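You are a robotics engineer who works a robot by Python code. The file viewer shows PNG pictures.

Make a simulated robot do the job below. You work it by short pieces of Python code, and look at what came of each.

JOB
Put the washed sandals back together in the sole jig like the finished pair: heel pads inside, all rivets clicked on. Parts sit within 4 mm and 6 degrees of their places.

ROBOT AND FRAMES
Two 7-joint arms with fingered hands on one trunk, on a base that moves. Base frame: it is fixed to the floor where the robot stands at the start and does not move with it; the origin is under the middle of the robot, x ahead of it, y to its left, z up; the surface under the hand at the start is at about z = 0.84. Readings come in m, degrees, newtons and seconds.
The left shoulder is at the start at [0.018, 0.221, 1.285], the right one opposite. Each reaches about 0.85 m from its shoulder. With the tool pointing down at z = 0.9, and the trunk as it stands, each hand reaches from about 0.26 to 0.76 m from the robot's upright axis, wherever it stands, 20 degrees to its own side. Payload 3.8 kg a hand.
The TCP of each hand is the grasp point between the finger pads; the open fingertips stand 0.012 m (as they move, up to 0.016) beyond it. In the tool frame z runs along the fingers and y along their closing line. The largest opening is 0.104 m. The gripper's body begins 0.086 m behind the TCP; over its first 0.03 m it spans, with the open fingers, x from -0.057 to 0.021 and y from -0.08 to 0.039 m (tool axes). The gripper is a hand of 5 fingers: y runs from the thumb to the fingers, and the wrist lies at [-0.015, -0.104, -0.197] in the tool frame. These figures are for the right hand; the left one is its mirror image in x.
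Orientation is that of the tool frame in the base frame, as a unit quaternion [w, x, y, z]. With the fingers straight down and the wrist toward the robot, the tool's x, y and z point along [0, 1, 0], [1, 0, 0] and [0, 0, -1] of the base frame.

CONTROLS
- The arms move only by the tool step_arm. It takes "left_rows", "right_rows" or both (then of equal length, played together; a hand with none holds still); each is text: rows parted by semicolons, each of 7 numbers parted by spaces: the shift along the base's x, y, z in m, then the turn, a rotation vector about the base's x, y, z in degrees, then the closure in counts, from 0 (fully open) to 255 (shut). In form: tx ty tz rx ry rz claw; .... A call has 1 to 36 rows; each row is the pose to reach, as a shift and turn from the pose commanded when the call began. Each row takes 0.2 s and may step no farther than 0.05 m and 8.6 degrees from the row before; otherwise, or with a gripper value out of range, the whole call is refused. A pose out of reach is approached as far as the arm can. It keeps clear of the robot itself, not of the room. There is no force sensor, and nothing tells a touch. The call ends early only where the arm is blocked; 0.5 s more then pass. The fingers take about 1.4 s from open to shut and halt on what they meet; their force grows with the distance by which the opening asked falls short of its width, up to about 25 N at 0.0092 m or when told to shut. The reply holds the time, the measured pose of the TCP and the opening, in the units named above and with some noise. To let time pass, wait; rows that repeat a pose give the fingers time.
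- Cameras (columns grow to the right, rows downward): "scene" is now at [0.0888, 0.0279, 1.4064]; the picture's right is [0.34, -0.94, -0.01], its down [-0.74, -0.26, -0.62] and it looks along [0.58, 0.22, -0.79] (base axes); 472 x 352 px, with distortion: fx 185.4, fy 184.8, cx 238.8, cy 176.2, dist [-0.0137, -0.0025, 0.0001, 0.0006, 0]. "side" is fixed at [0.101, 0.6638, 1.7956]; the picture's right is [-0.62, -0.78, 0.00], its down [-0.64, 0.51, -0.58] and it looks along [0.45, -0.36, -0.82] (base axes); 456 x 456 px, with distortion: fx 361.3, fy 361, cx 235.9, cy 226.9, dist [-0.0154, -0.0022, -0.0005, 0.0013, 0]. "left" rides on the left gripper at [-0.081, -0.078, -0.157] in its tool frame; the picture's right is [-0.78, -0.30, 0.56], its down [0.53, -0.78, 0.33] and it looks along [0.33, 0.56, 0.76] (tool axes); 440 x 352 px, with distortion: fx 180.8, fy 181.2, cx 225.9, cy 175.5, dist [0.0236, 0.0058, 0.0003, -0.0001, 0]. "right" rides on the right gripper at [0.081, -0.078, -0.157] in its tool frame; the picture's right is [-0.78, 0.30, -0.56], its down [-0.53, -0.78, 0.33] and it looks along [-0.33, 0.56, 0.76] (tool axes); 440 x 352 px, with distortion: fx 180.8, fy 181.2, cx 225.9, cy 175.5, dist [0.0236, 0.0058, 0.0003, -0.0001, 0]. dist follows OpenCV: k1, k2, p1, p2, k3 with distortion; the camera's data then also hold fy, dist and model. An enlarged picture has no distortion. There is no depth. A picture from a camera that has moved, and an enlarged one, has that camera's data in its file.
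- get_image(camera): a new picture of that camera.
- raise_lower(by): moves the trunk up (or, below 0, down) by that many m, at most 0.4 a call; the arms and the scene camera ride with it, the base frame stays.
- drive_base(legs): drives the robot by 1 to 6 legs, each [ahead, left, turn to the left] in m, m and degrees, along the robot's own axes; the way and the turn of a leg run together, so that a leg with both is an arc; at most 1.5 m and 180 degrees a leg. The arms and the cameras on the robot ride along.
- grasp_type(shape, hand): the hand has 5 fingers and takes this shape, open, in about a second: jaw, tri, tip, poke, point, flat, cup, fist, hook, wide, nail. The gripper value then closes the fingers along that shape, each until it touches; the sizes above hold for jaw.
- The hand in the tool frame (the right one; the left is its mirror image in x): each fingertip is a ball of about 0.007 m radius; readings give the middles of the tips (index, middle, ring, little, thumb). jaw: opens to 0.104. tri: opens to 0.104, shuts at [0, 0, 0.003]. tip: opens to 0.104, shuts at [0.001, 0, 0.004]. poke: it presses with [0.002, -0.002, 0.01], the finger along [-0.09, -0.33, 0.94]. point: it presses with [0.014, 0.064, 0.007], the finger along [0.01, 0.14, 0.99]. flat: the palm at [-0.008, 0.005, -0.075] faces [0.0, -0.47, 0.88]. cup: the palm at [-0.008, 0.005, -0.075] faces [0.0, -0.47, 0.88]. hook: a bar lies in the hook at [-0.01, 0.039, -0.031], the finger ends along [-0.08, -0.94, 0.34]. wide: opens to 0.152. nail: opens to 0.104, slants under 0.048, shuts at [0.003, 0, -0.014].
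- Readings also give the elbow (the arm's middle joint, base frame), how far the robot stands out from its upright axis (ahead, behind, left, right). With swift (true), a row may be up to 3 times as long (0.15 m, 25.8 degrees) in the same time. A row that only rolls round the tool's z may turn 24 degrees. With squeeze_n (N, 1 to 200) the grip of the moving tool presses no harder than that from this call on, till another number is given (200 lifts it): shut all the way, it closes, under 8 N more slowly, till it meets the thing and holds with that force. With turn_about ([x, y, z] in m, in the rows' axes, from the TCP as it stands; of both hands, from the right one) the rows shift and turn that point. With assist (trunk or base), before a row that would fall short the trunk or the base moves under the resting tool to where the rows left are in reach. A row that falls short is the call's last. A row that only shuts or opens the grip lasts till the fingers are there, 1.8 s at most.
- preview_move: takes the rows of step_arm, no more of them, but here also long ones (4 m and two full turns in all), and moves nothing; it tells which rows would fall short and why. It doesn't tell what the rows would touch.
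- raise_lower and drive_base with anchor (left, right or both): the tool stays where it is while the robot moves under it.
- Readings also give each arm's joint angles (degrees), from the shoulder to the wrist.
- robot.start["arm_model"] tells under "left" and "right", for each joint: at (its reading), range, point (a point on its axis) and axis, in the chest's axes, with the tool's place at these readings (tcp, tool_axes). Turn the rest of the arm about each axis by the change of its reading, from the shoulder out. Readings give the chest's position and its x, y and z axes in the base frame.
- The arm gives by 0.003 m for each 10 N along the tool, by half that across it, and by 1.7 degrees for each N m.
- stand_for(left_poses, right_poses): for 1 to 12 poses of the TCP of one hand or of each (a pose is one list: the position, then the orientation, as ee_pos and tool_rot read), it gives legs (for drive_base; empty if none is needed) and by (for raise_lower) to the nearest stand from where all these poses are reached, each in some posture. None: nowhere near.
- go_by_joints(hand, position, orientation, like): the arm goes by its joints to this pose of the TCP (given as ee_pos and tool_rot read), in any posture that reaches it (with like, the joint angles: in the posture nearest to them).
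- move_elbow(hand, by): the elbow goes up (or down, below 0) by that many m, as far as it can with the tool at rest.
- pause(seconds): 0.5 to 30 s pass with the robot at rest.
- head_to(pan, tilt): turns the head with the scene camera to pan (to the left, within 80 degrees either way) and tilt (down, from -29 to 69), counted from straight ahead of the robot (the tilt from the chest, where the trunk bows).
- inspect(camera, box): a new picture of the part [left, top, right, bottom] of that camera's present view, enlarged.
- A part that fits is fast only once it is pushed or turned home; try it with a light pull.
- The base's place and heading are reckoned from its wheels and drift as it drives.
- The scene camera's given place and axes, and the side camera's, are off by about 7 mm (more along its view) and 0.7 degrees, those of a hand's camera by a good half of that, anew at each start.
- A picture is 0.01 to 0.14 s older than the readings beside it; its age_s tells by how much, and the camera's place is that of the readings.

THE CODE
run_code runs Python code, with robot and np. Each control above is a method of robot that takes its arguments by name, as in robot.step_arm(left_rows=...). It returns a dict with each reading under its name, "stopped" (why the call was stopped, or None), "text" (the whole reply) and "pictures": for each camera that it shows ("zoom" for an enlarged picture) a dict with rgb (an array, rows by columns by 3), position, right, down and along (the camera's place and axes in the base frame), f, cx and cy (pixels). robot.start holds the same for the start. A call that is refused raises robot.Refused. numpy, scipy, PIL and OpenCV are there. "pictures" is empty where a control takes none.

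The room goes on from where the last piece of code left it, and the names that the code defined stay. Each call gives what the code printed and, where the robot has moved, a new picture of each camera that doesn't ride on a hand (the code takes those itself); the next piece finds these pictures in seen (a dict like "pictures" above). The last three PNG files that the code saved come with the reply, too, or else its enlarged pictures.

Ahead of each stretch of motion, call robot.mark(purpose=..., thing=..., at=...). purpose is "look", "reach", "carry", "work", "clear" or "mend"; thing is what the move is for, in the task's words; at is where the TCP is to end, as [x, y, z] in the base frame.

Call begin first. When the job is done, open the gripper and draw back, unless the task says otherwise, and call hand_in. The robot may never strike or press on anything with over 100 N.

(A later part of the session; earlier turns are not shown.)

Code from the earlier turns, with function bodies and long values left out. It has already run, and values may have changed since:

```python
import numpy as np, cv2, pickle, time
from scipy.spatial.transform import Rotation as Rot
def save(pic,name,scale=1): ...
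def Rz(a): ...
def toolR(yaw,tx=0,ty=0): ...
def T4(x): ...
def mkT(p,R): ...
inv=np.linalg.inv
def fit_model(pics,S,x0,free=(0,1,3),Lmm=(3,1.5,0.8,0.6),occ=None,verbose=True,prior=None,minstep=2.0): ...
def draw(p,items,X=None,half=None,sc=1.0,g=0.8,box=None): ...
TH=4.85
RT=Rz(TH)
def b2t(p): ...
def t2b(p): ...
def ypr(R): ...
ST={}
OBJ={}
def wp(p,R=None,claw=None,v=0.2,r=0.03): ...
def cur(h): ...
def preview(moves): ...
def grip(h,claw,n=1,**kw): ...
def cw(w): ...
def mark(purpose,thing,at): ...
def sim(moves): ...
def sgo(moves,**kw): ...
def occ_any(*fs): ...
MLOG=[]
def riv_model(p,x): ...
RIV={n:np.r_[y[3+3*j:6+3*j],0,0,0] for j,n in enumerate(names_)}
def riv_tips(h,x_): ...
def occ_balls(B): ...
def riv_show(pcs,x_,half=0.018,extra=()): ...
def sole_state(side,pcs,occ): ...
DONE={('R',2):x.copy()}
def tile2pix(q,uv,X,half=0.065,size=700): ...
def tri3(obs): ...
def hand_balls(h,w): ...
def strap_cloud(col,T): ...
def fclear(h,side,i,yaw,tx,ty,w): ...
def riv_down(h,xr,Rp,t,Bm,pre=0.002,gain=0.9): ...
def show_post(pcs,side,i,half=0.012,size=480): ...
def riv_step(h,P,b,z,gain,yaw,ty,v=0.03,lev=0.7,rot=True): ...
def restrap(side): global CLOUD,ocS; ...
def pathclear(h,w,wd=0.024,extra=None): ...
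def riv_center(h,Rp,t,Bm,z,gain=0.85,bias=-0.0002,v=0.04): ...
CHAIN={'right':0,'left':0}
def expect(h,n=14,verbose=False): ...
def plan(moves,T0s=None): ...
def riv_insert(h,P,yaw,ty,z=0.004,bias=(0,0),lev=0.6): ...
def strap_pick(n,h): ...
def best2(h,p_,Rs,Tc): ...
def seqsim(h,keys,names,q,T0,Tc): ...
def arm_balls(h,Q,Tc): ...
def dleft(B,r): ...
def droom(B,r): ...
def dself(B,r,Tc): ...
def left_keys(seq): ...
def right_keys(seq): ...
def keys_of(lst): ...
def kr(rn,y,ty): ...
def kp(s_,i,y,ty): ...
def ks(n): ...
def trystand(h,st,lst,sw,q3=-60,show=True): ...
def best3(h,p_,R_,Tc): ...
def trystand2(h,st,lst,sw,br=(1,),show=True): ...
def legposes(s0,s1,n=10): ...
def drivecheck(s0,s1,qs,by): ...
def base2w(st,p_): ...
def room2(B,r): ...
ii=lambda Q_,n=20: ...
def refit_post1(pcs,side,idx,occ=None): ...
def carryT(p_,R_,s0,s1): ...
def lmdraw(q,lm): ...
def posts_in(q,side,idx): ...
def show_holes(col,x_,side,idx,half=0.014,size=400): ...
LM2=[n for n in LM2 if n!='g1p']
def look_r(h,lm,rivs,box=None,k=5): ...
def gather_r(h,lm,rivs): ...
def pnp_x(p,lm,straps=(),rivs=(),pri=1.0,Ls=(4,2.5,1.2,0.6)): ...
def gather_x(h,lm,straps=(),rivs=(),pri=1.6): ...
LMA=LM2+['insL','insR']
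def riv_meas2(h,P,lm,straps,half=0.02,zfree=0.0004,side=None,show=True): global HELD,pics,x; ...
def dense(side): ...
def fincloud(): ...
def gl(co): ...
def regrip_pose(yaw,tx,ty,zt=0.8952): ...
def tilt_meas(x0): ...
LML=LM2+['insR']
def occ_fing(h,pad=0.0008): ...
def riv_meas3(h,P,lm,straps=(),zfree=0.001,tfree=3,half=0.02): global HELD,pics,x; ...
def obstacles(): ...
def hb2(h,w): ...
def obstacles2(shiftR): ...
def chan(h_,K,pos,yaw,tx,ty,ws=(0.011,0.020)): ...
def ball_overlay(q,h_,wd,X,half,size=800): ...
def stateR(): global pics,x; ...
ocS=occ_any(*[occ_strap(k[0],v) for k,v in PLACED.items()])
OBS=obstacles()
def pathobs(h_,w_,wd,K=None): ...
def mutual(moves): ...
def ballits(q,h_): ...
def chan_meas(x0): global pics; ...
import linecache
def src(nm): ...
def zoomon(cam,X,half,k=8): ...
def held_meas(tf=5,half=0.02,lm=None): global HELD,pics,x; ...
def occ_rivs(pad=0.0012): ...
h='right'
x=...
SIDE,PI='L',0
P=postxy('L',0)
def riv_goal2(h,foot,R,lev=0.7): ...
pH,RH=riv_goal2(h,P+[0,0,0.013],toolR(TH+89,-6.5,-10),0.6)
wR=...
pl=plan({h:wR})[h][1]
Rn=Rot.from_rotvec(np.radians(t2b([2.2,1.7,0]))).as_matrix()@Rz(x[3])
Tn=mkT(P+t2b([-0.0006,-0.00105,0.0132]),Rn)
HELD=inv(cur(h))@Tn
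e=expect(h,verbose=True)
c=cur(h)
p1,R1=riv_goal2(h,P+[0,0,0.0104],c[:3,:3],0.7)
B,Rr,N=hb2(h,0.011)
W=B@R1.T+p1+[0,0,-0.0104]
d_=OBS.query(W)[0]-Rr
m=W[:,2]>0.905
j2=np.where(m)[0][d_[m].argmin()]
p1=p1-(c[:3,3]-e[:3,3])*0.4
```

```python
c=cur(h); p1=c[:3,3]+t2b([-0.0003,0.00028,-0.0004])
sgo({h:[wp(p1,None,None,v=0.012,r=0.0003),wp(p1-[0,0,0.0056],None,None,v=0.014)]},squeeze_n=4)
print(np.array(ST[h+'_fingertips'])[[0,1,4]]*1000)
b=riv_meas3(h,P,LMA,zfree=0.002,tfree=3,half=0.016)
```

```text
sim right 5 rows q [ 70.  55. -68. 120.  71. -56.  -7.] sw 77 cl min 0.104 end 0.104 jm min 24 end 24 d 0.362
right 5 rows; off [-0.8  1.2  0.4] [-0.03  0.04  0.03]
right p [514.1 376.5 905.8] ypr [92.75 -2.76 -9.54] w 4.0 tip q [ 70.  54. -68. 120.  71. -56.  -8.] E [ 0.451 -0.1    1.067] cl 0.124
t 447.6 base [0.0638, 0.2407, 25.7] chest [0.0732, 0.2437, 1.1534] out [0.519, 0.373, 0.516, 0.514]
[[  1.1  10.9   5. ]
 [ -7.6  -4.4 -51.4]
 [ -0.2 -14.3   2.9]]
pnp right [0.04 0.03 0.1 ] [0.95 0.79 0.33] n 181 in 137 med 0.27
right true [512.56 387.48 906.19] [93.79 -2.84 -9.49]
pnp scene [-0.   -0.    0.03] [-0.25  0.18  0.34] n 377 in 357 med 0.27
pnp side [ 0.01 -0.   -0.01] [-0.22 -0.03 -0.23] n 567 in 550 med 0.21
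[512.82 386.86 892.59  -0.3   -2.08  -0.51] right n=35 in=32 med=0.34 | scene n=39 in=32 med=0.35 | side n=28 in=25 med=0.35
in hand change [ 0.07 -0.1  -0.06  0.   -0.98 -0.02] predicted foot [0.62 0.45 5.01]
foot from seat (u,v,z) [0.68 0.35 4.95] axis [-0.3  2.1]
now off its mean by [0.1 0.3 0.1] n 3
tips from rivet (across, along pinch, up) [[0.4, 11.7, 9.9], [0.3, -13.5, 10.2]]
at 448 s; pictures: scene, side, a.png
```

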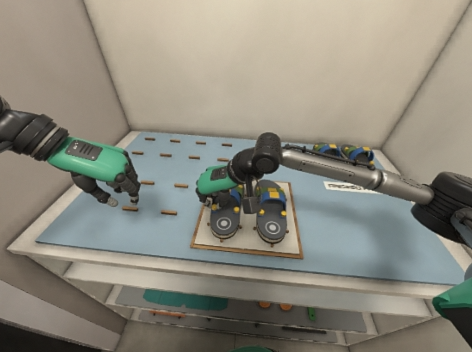

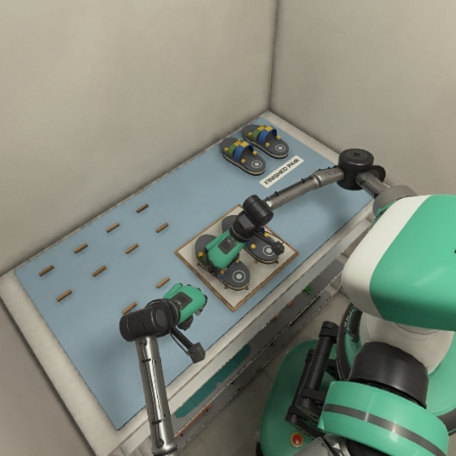

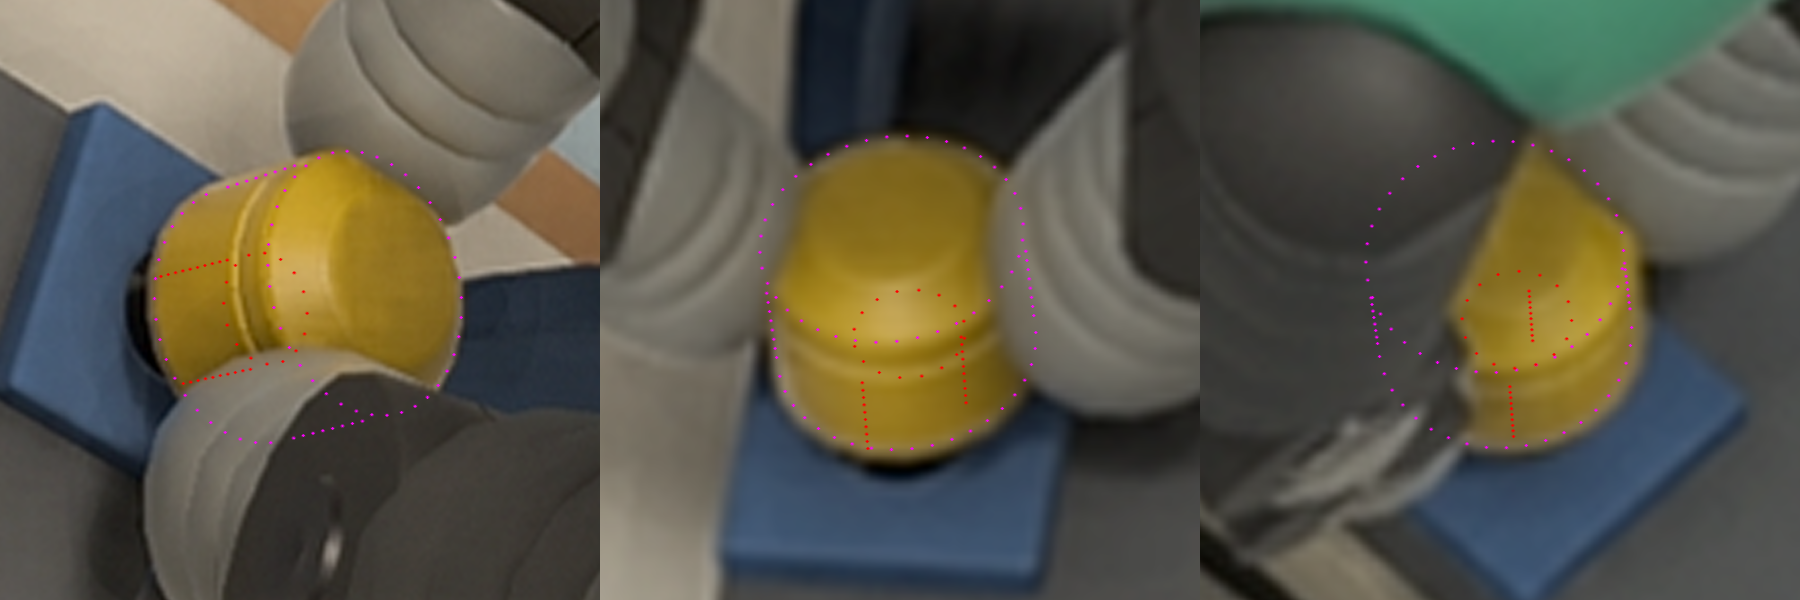

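```python
e=expect(h); c=cur(h); mark('work','rivet',e[:3,3]+[0,0,-0.005])
pxy=(c[:3,3]+t2b([-0.0004,-0.0005,0]))[:2]; zs=c[2,3]-0.00495
sgo({h:[wp(np.r_[pxy,c[2,3]-0.002],None,None,v=0.015,r=0.0005),wp(np.r_[pxy,zs-0.0016],None,None,v=0.015)]},squeeze_n=4)
print(np.array(ST[h+'_fingertips'])[[0,1,4]]*1000)
b=riv_meas3(h,P,LMA,zfree=0.004,tfree=3,half=0.016)
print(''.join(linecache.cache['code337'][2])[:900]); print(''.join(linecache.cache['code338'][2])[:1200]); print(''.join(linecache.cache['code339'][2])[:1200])
```

```text
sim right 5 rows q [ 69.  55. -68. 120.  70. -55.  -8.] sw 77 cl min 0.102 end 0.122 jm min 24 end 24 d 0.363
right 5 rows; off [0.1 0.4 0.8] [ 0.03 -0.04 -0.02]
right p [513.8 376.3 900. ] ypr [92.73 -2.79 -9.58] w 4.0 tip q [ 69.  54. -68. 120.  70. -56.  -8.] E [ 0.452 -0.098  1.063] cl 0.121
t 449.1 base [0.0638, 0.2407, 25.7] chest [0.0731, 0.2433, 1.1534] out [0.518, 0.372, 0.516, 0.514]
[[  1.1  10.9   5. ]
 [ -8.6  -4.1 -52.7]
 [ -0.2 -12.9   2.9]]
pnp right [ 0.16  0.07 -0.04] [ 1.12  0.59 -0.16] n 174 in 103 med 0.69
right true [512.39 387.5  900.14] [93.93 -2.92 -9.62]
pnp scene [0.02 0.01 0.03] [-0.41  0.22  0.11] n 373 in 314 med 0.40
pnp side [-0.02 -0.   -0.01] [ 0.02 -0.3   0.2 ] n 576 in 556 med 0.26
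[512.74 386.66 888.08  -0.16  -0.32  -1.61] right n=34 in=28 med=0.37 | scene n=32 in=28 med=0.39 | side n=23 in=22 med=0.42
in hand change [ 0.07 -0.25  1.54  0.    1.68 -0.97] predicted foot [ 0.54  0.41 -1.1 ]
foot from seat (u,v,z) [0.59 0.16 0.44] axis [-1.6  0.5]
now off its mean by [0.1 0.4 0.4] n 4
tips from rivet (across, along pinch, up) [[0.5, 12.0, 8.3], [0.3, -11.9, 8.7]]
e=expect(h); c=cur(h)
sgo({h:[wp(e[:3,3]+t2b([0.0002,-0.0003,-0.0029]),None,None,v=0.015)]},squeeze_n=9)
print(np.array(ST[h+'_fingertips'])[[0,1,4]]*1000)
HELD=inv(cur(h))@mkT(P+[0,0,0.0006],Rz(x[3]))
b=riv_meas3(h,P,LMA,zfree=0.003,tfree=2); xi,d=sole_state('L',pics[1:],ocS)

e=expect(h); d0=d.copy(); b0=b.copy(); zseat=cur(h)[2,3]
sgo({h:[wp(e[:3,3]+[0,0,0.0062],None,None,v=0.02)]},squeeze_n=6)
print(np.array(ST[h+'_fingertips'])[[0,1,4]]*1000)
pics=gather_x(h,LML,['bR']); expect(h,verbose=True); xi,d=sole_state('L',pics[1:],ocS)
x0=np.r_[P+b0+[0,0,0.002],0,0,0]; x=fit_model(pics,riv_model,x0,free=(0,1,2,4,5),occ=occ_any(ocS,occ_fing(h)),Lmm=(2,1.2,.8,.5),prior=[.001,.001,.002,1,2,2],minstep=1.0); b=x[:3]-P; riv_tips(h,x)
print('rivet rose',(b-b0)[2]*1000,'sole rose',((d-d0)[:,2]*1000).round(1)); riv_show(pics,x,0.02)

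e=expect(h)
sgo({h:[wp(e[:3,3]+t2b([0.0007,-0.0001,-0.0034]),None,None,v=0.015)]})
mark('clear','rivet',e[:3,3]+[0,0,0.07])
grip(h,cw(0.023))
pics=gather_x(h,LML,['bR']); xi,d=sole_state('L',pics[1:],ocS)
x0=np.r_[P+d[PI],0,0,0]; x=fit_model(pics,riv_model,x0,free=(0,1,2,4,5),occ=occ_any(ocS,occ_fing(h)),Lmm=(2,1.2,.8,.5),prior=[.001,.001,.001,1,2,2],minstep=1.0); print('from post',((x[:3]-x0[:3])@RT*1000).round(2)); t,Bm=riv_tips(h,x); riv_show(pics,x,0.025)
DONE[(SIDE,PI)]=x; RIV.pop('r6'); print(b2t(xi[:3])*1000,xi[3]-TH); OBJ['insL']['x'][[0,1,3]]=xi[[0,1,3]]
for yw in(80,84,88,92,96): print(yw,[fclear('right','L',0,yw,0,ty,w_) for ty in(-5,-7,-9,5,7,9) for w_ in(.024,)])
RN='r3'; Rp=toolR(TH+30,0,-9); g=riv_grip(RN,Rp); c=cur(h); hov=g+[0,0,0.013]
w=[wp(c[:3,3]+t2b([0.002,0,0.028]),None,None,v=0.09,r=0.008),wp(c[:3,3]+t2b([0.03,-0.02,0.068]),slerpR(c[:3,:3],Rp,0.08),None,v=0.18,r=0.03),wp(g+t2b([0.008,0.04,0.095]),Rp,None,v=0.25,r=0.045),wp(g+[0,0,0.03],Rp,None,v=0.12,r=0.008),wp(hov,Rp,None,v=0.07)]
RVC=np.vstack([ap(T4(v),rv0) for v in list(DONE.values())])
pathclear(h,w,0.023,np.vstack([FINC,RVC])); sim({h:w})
at 449 s; pictures: scene, side, a.png
```

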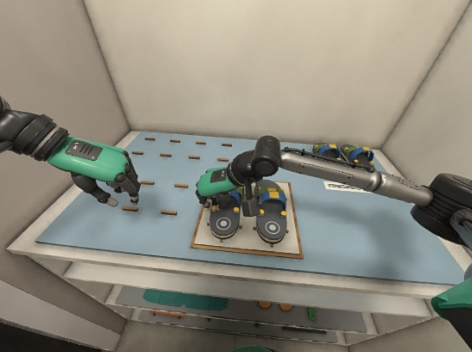

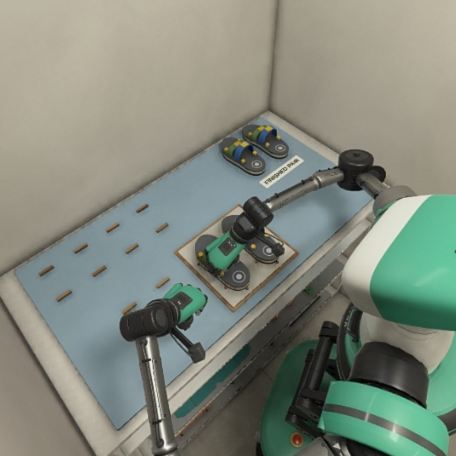

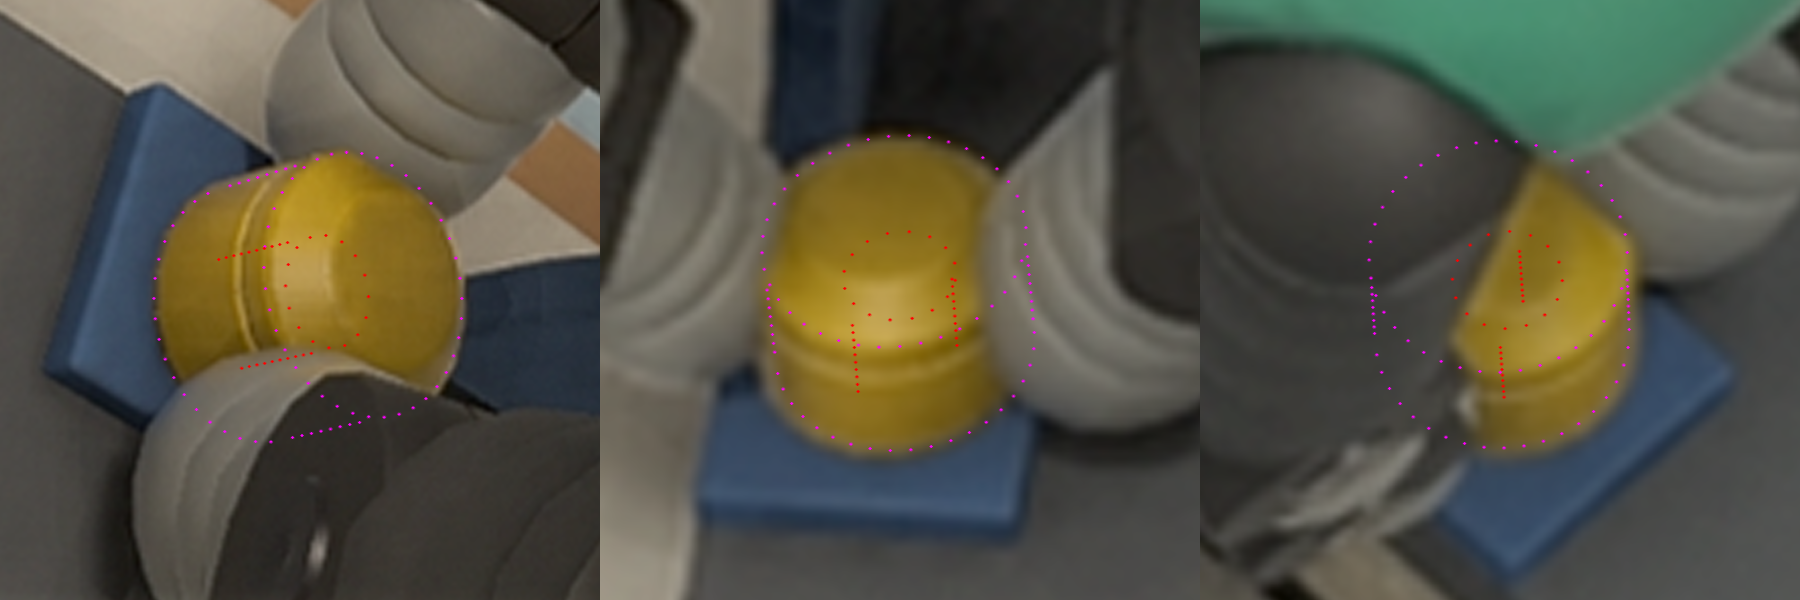

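```python
pics=gather_x(h,LML,[]); xi,d=sole_state('L',pics[1:],ocS)
e=expect(h); c=cur(h)
sgo({h:[wp(e[:3,3]+t2b([-0.0002,-0.0002,-0.0029]),None,None,v=0.015)]},squeeze_n=9)
print(np.array(ST[h+'_fingertips'])[[0,1,4]]*1000)
pics=gather_x(h,LML,[])
HELD=inv(cur(h))@mkT(P+[0,0,0.0005],Rz(x[3]))
b=riv_meas3(h,P,LML,zfree=0.003,tfree=2); xi,d=sole_state('L',pics[1:],ocS)
```

```text
pnp right [0.03 0.07 0.12] [ 1.08  1.79 -0.38] n 47 in 47 med 0.10
right true [512.52 388.31 899.78] [93.74 -2.9  -9.55]
pnp scene [ 0.01 -0.    0.03] [-0.47  0.24  0.38] n 293 in 282 med 0.31
pnp side [ 0.    0.   -0.01] [-0.19  0.01 -0.16] n 409 in 400 med 0.19
[514.38 357.14 885.11   5.35   0.29   0.02] scene n=77 in=75 med=0.23 | side n=149 in=144 med=0.14
insole at the posts moved [[-0.6, 0.6, 0.6], [-0.9, 0.5, 0.3], [-0.5, 0.1, 0.6], [-0.9, 0.1, 0.2]]
sim right 2 rows q [ 69.  55. -68. 120.  70. -55.  -8.] sw 77 cl min 0.120 end 0.120 jm min 24 end 24 d 0.364
right 2 rows; off [1.1 2.8 1.2] [ 0.23 -0.12  0.01]
right p [514.5 377.8 898.2] ypr [92.72 -3.   -9.71] w 3.0 tip q [ 69.  54. -68. 120.  70. -55.  -8.] E [ 0.45  -0.101  1.062] cl 0.121
t 449.8 base [0.0638, 0.2407, 25.7] chest [0.0727, 0.2432, 1.1535] out [0.518, 0.373, 0.516, 0.514]
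[[  2.    9.9   5.1]
 [ -7.3  -3.6 -57.6]
 [ -0.2 -12.9   2.9]]
pnp right [-0.03  0.05  0.07] [0.56 0.66 0.11] n 46 in 45 med 0.06
right true [512.73 388.48 898.39] [93.73 -3.05 -9.71]
pnp scene [ 0.02 -0.01  0.03] [-0.43  0.25  0.4 ] n 289 in 278 med 0.32
pnp side [ 0.    0.   -0.01] [-0.21  0.01 -0.18] n 405 in 399 med 0.18
pnp right [-0.03  0.05  0.07] [0.55 0.66 0.11] n 46 in 45 med 0.06
right true [512.73 388.49 898.39] [93.73 -3.05 -9.72]
pnp scene [ 0.02 -0.01  0.03] [-0.44  0.24  0.42] n 288 in 278 med 0.31
pnp side [ 0.    0.   -0.01] [-0.21  0.01 -0.18] n 405 in 399 med 0.18
[512.25 387.19 888.42  -0.16  -0.2   -1.26] right n=33 in=31 med=0.21 | scene n=35 in=35 med=0.07 | side n=22 in=20 med=0.39
in hand change [ 0.08  0.73  0.29  0.   -0.21 -1.25] predicted foot [-0.   0.   0.5]
foot from seat (u,v,z) [0.14 0.72 0.79] axis [-1.2  0.3]
now off its mean by [0.5 1.3 1.4] n 5
tips from rivet (across, along pinch, up) [[-0.4, 11.4, 6.2], [-0.5, -11.5, 6.5]]
[514.44 357.34 884.83   5.23   0.17   0.01] scene n=79 in=74 med=0.21 | side n=148 in=146 med=0.12
insole at the posts moved [[-0.5, 0.8, 0.2], [-0.9, 0.7, 0.1], [-0.4, 0.1, 0.2], [-0.9, 0.1, 0.0]]
at 450 s; pictures: scene, side, a.png
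```

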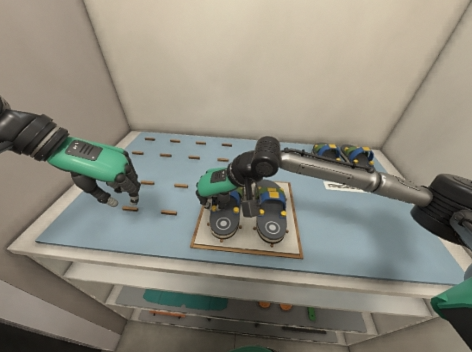

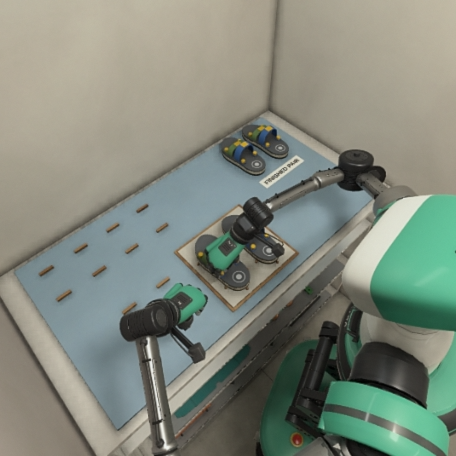

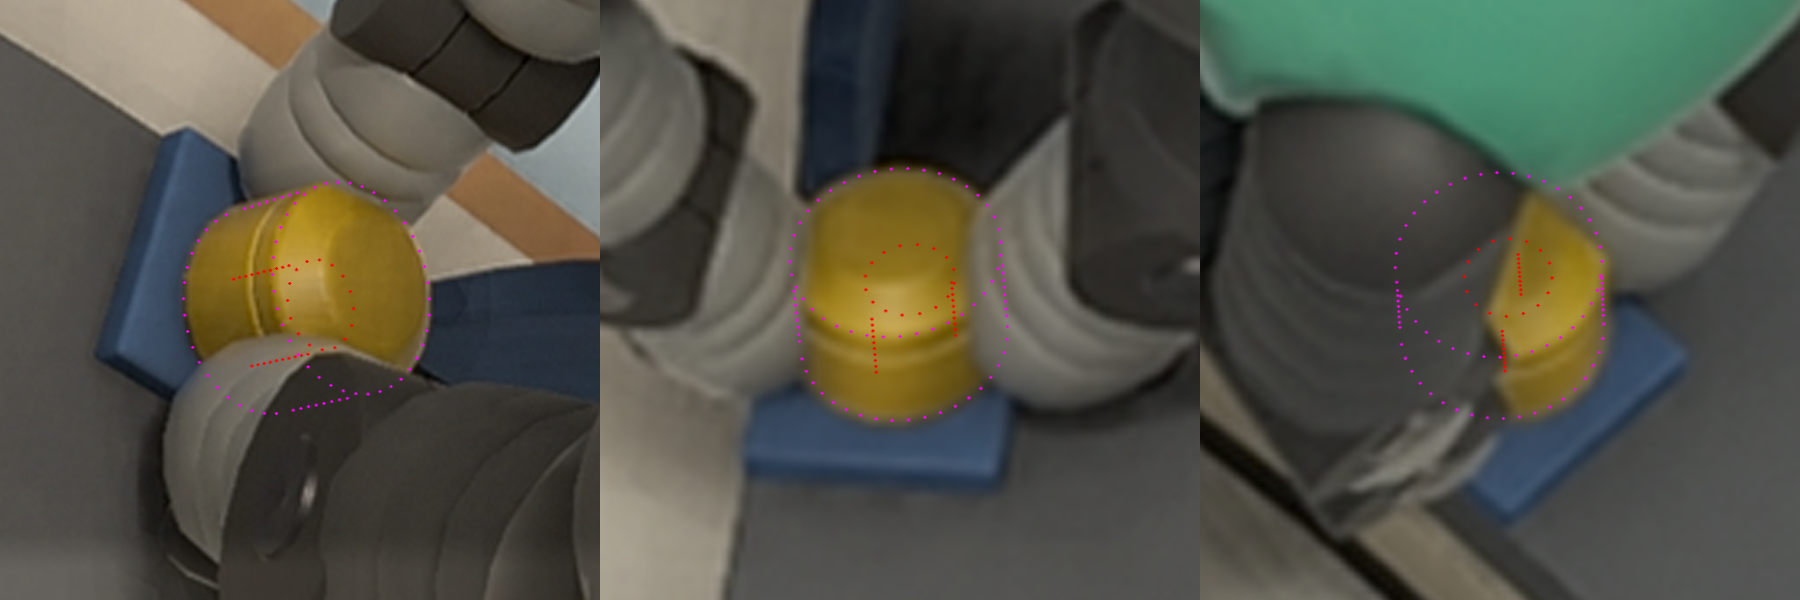

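```python
e=expect(h); d0=d.copy(); b0=b.copy(); zseat=cur(h)[2,3]
sgo({h:[wp(e[:3,3]+[0,0,0.006],None,None,v=0.02)]},squeeze_n=6)
print(np.array(ST[h+'_fingertips'])[[0,1,4]]*1000)
pics=gather_x(h,LML,[]); expect(h,verbose=True); xi,d=sole_state('L',pics[1:],ocS)
x0=np.r_[P+b0+[0,0,0.002],0,0,0]; x=fit_model(pics,riv_model,x0,free=(0,1,2,4,5),occ=occ_any(ocS,occ_fing(h)),Lmm=(2,1.2,.8,.5),prior=[.001,.001,.002,1,2,2],minstep=1.0); b=x[:3]-P; riv_tips(h,x)
print('rivet rose',(b-b0)[2]*1000,'sole rose',((d-d0)[:,2]*1000).round(1)); riv_show(pics,x,0.025)
```

```text
sim right 4 rows q [ 69.  55. -68. 120.  70. -56.  -8.] sw 77 cl min 0.121 end 0.122 jm min 24 end 24 d 0.363
right 4 rows; off [ 0.5 -1.  -2.5] [-0.19  0.15  0.08]
right p [514.5 375.5 900.2] ypr [92.81 -2.82 -9.56] w 3.7 tip q [ 69.  54. -68. 120.  70. -56.  -8.] E [ 0.452 -0.1    1.065] cl 0.121
t 451.1 base [0.0638, 0.2407, 25.7] chest [0.0735, 0.2438, 1.1534] out [0.518, 0.373, 0.516, 0.515]
[[  1.4   9.8   4.7]
 [ -7.2  -3.4 -56.8]
 [ -0.2 -12.9   2.9]]
pnp right [0.02 0.05 0.15] [ 0.21  1.72 -0.23] n 47 in 46 med 0.09
right true [512.33 387.35 900.08] [93.8  -2.93 -9.5 ]
pnp scene [ 0.01 -0.    0.03] [-0.31  0.24  0.36] n 287 in 278 med 0.33
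pnp side [ 0.    0.   -0.01] [-0.18 -0.01 -0.17] n 406 in 396 med 0.19
now off its mean by [ 0.1  0.1 -2.7] n 6
[514.46 357.25 884.86   5.23   0.27   0.05] scene n=79 in=74 med=0.21 | side n=149 in=145 med=0.15
insole at the posts moved [[-0.4, 0.7, 0.3], [-0.9, 0.6, 0.0], [-0.3, 0.1, 0.3], [-0.8, 0.0, -0.1]]
[512.5  387.12 888.35   0.    -0.42  -1.21] right n=29 in=27 med=0.28 | scene n=31 in=31 med=0.38 | side n=23 in=20 med=0.42
tips from rivet (across, along pinch, up) [[0.3, 10.2, 7.9], [0.2, -12.5, 8.3]]
rivet rose -0.07751389614396587 sole rose [ 0.1 -0.   0.  -0.1]
at 451 s; pictures: scene, side, a.png
```

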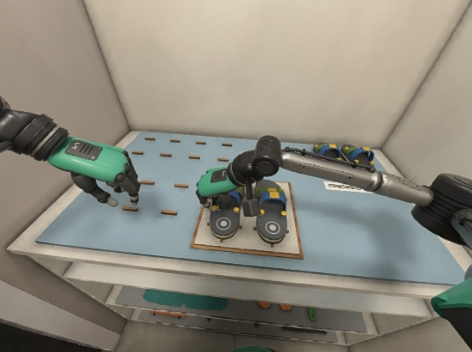

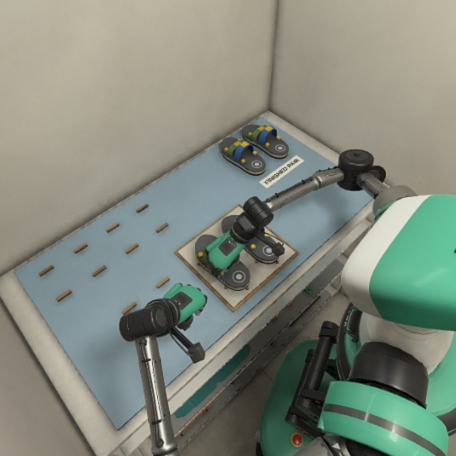

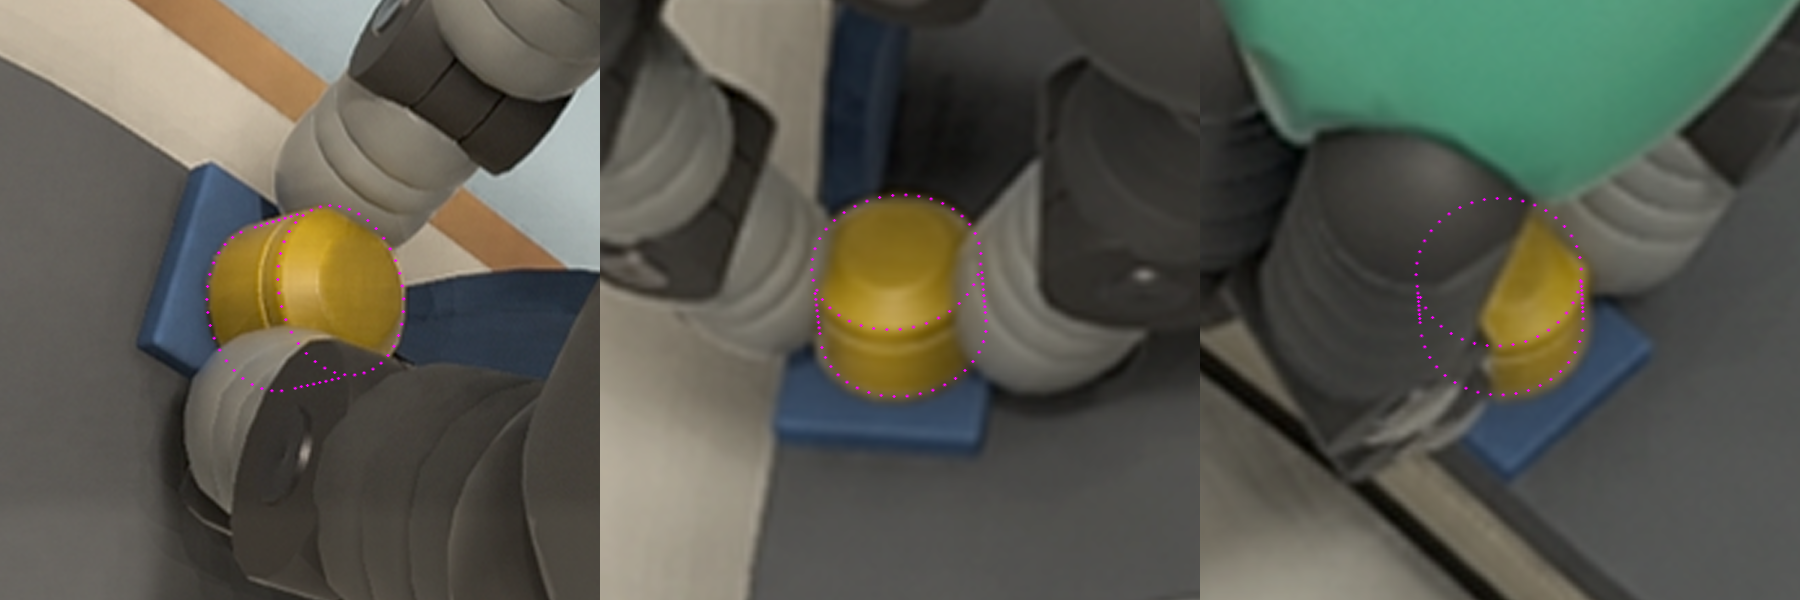

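```python
e=expect(h)
sgo({h:[wp(e[:3,3]+[0,0,0.0025],None,None,v=0.012)]},squeeze_n=6)
print(np.array(ST[h+'_fingertips'])[[0,1,4]]*1000)
pics=gather_x(h,LML,[]); expect(h,verbose=True); xi,d=sole_state('L',pics[1:],ocS)
x0=np.r_[P+b0+[0,0,0.0015],0,0,0]; x=fit_model(pics,riv_model,x0,free=(0,1,2,4,5),occ=occ_any(ocS,occ_fing(h)),Lmm=(2,1.2,.8,.5),prior=[.001,.001,.002,1,2,2],minstep=1.0); b=x[:3]-P; riv_tips(h,x)
print('rivet rose',(b-b0)[2]*1000,'sole rose',((d-d0)[:,2]*1000).round(1)); riv_show(pics,x,0.025)
```

```text
sim right 3 rows q [ 70.  55. -68. 120.  71. -56.  -8.] sw 77 cl min 0.102 end 0.103 jm min 24 end 24 d 0.362
right 3 rows; off [-0.7  0.5 -2.7] [ 0.03 -0.06 -0.04]
right p [513.8 376.  902.8] ypr [92.78 -2.84 -9.61] w 1.4 tip q [ 70.  54. -68. 120.  70. -56.  -8.] E [ 0.45  -0.103  1.068] cl 0.121
t 452.2 base [0.0638, 0.2407, 25.7] chest [0.0729, 0.2431, 1.1522] out [0.518, 0.372, 0.516, 0.515]
[[  1.2   8.8   5.7]
 [ -7.2  -3.4 -56.8]
 [ -0.3 -12.1   3.5]]
pnp right [0.   0.05 0.13] [0.71 1.44 0.03] n 47 in 46 med 0.09
right true [512.16 387.5  902.88] [93.77 -2.93 -9.58]
pnp scene [0.   0.   0.03] [-0.33  0.25  0.32] n 288 in 273 med 0.31
pnp side [-0.    0.   -0.01] [-0.13 -0.05 -0.12] n 404 in 394 med 0.20
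now off its mean by [-0.1  0.1 -2.3] n 7
[514.35 356.69 886.16   5.11   2.03  -0.12] scene n=76 in=73 med=0.18 | side n=168 in=156 med=0.14
insole at the posts moved [[-0.5, 0.1, 2.5], [-1.0, 0.1, 0.4], [-0.4, -0.7, 2.8], [-1.0, -0.7, 0.4]]
[512.28 386.47 890.39   0.     1.46  -1.19] right n=25 in=22 med=0.15 | scene n=28 in=28 med=0.09 | side n=20 in=18 med=0.27
tips from rivet (across, along pinch, up) [[0.2, 10.0, 8.7], [0.1, -10.9, 9.1]]
rivet rose 1.9627446693782913 sole rose [2.3 0.4 2.6 0.4]
at 452 s; pictures: scene, side, a.png
```

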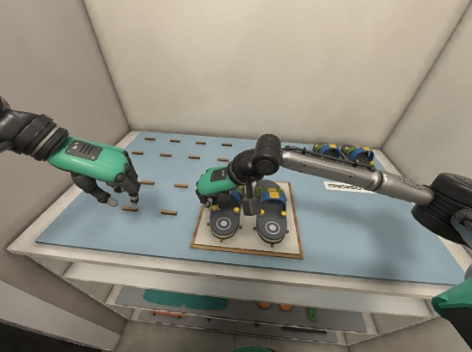

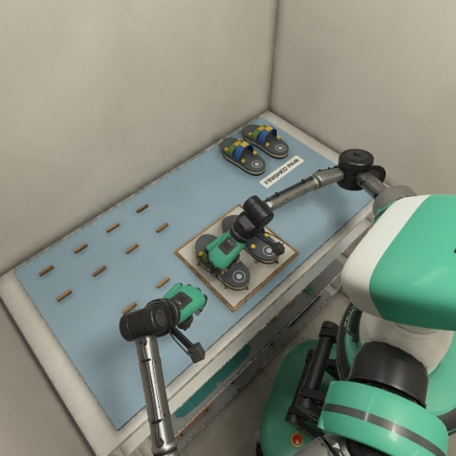

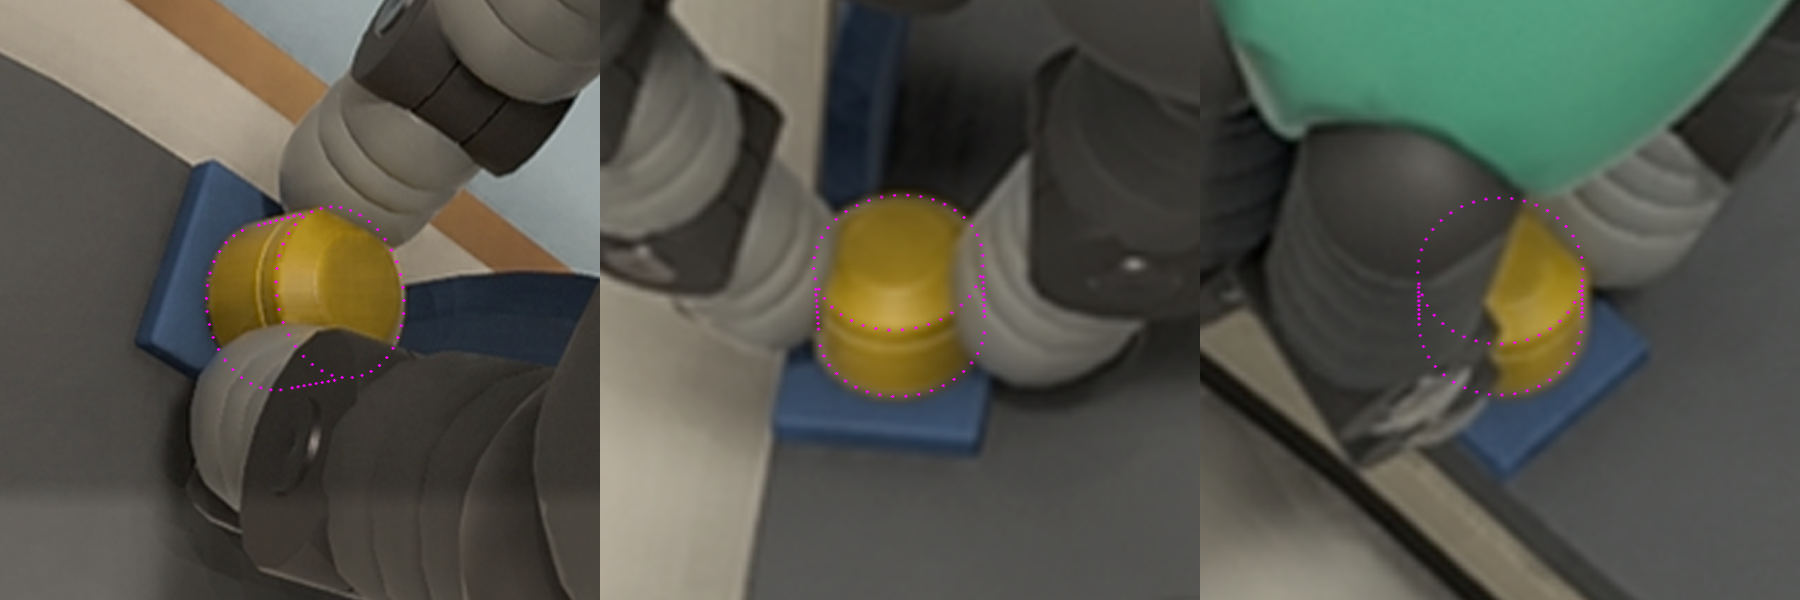

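```python
e=expect(h)
sgo({h:[wp(e[:3,3]+t2b([0.0003,0.0002,-0.0045]),None,None,v=0.018)]})
mark('clear','rivet',e[:3,3]+[0,0,0.07])
grip(h,cw(0.023))
pics=gather_x(h,LML,[]); expect(h,verbose=True); xi,d=sole_state('L',pics[1:],ocS)
x0=np.r_[P+d[PI],0,0,0]; x=fit_model(pics,riv_model,x0,free=(0,1,2,4,5),occ=occ_any(ocS,occ_fing(h)),Lmm=(2,1.2,.8,.5),prior=[.001,.001,.001,1,2,2],minstep=1.0); print('from post',((x[:3]-x0[:3])@RT*1000).round(2)); t,Bm=riv_tips(h,x); riv_show(pics,x,0.025)
DONE[(SIDE,PI)]=x; print(b2t(xi[:3])*1000,xi[3]-TH)
c=cur(h)
for pk,yw in(([0.62,0.10,1.02],75),([0.66,0.07,1.02],72),([0.60,0.08,1.03],70)):
    wR=[wp(c[:3,3]+t2b([-0.002,0,0.03]),None,None,v=0.08,r=0.008),wp(c[:3,3]+t2b([-0.006,-0.02,0.09]),None,None,v=0.16,r=0.03),wp(t2b(pk),toolR(TH+yw,0,-6),0,v=0.22)]
    sim({h:wR}); pathobs(h,wR,0.023)
```

```text
sim right 3 rows q [ 69.  54. -68. 120.  70. -56.  -8.] sw 77 cl min 0.100 end 0.120 jm min 24 end 24 d 0.364
right 3 rows; off [ 0.9 -0.1 -0.8] [-0.01  0.09  0.01]
right p [515.  376.  899.8] ypr [92.78 -2.84 -9.52] w 3.0 tip q [ 69.  54. -68. 120.  70. -56.  -8.] E [ 0.451 -0.1    1.064] cl 0.121
t 453.2 base [0.0637, 0.2407, 25.7] chest [0.0725, 0.2428, 1.1533] out [0.518, 0.372, 0.516, 0.515]
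right w 22.9 [[0.4, 19.3, 4.9], [-9.1, -3.1, -50.0], [-25.0, -7.1, -56.2], [-35.9, -9.6, -62.3], [-0.7, -20.6, 3.1]]
pnp right [0.02 0.04 0.09] [ 0.23  1.22 -0.28] n 48 in 48 med 0.09
right true [513.04 387.4  899.35] [93.76 -2.86 -9.46]
pnp scene [ 0.01 -0.    0.03] [-0.34  0.26  0.34] n 289 in 279 med 0.31
pnp side [ 0.    0.   -0.01] [-0.17 -0.01 -0.16] n 406 in 397 med 0.18
now off its mean by [ 0.4 -0.1 -1.1] n 8
[514.41 357.21 885.03   5.24   0.34   0.04] scene n=91 in=89 med=0.23 | side n=154 in=148 med=0.16
insole at the posts moved [[-0.5, 0.6, 0.5], [-0.9, 0.6, 0.2], [-0.4, 0.0, 0.5], [-0.9, -0.0, 0.1]]
[512.21 386.95 888.65   0.     0.26  -0.45] right n=70 in=58 med=0.37 | scene n=71 in=63 med=0.35 | side n=55 in=42 med=0.39
from post [ 0.51 -0.2   0.49]
tips from rivet (across, along pinch, up) [[-0.7, 19.9, 7.4], [-0.8, -20.0, 6.9]]
[542.7719 312.4381 885.0297] 0.38875390234181495
sim right 12 rows q [ 73.  91. -54. 115. 109. -65. -32.] sw 81 cl min 0.057 end 0.057 jm min 20 end 29 d 0.384
right clear [6.7, 8.4, 7.2, 17.6, 41.5, 48.2, 58.5, 56.2, 62.4, 76.0, 94.7, 99.7]
sim right 12 rows q [ 73.  88. -53. 106. 108. -68. -36.] sw 78 cl min 0.062 end 0.062 jm min 20 end 38 d 0.422
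right clear [6.8, 8.5, 7.3, 22.1, 43.9, 51.9, 54.1, 60.3, 75.2, 101.9, 124.7, 130.4]
sim right 12 rows q [ 74.  99. -54. 120. 110. -63. -28.] sw 83 cl min 0.046 end 0.046 jm min 17 end 24 d 0.361
right clear [6.7, 8.4, 7.2, 18.0, 42.5, 50.8, 59.5, 61.6, 68.6, 86.4, 108.3, 113.9]
at 455 s; pictures: scene, side, a.png
```

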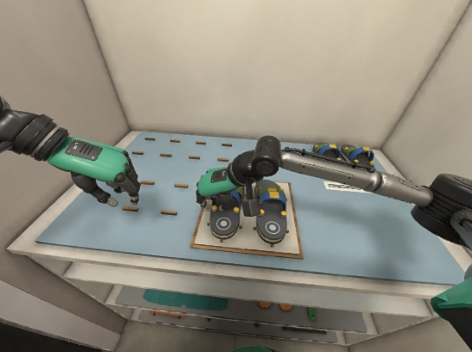

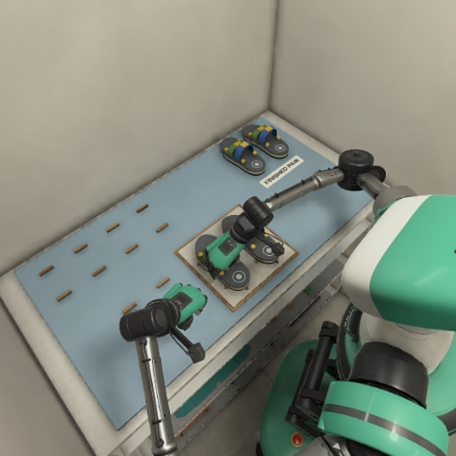

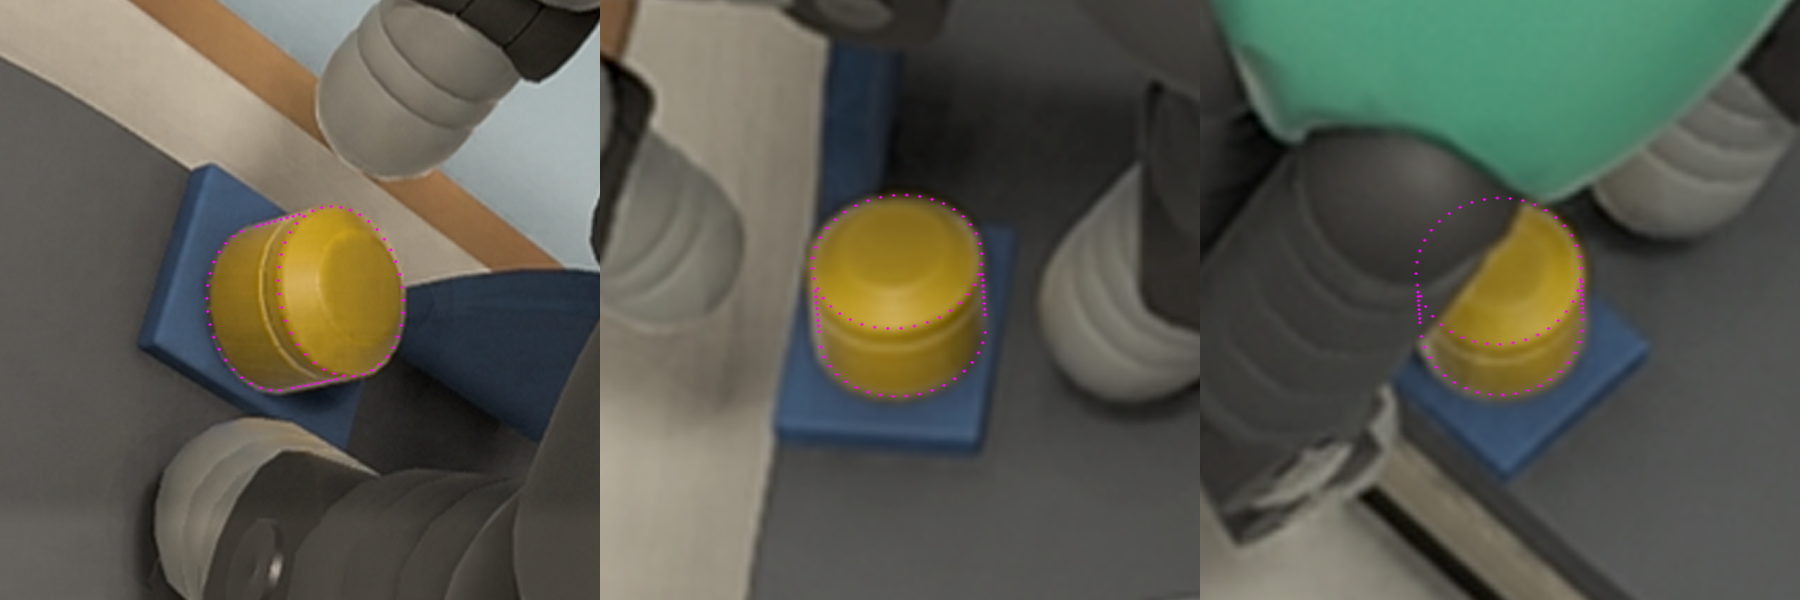

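```python
OBJ['insL']['x'][[0,1,3]]=xi[[0,1,3]]; RIV.pop('r3',None)
parkR=t2b([0.67,0.05,1.03]); cL=expect('left')
wR=[wp(c[:3,3]+t2b([-0.003,0,0.03]),None,None,v=0.08,r=0.008),wp(c[:3,3]+t2b([-0.006,-0.02,0.09]),None,cw(0.023),v=0.16,r=0.03),wp(parkR,toolR(TH+71,0,-6),0,v=0.2)]
wL=[wp(cL[:3,3]+[0,0,0.03],None,0,v=0.015)]
mv={'right':wR,'left':wL}; assert sim(mv); mutual(mv); pathobs(h,wR,0.023)
pl=plan(mv); print([round(r_[2]) for r_ in pl['right'][1]],[round(r_[2]) for r_ in pl['left'][1]]); assert preview(mv)
mark('clear','sandals',parkR); CHAIN[h]=0
sgo(mv,squeeze_n=200)
pics=gather_x(h,LM2,[])
X=t2b([0.575,0.25,0.89]); save(np.hstack([cv2.resize(draw(q,[],X=X,half=0.135*q['f']/np.linalg.norm(q['Cc']-X),sc=330/(0.135*q['f']/np.linalg.norm(q['Cc']-X))),(660,660)) for q in pics]),'a.png')
```

```text
sim right 14 rows q [ 74.  89. -53. 102. 110. -70. -38.] sw 77 cl min 0.061 end 0.061 jm min 20 end 42 d 0.436
sim left 14 rows q [ 85.  52. -60. 106. 112. -82. -48.] sw 73 cl min 0.036 end 0.037 jm min 33 end 33 d 0.421
arms apart [ 89.  84.  77.  75.  87. 122. 159. 197. 235. 272. 310. 348. 379. 386.]
right clear [6.7, 8.9, 8.1, 17.6, 40.3, 47.3, 61.3, 56.5, 66.0, 78.6, 100.6, 125.7, 146.5, 151.4]
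[199, 199, 199, 199, 192, 170, 146, 122, 97, 73, 49, 24, 5, 0] [198, 184, 167, 151, 134, 117, 100, 84, 67, 50, 33, 17, 3, 0]
14 rows: every row is in reach
sim right 14 rows q [ 74.  89. -53. 102. 110. -70. -38.] sw 77 cl min 0.061 end 0.061 jm min 20 end 42 d 0.436
sim left 14 rows q [ 85.  52. -60. 106. 112. -82. -48.] sw 73 cl min 0.036 end 0.037 jm min 33 end 33 d 0.421
right 14 rows; off [-0.4 -0.5 -1.2] [-0.02 -0.24  0.19]
left 14 rows; off [ 0.6  0.7 -0. ] [-0.   -0.02 -0.03]
right p [ 660.    92.1 1029.5] ypr [75.    0.03 -6.28] w 97.9 tip q [ 73.  89. -50. 102. 110. -70. -38.] E [ 0.345 -0.219  1.15 ] cl 0.054
left p [ 415.9  533.6 1030.2] ypr [-74.2   -0.21   4.74] w 93.7 tip q [ 86.  53. -62. 106. 113. -81. -48.] E [0.158 0.727 1.117] cl 0.039
t 458.1 base [0.0638, 0.2407, 25.7] chest [0.0747, 0.2431, 1.1502] out [0.53, 0.372, 0.514, 0.57]
pnp right [-0.03 -0.04 -0.03] [-0.22  1.94  1.28] n 164 in 163 med 0.28
right true [ 662.61  106.97 1030.72] [76.11  0.09 -6.3 ]
pnp scene [-0.    0.    0.01] [-0.29  0.31  0.39] n 354 in 354 med 0.20
pnp side [ 0.   -0.   -0.01] [-0.13 -0.15 -0.22] n 290 in 290 med 0.19
at 464 s; pictures: scene, side, a.png
```

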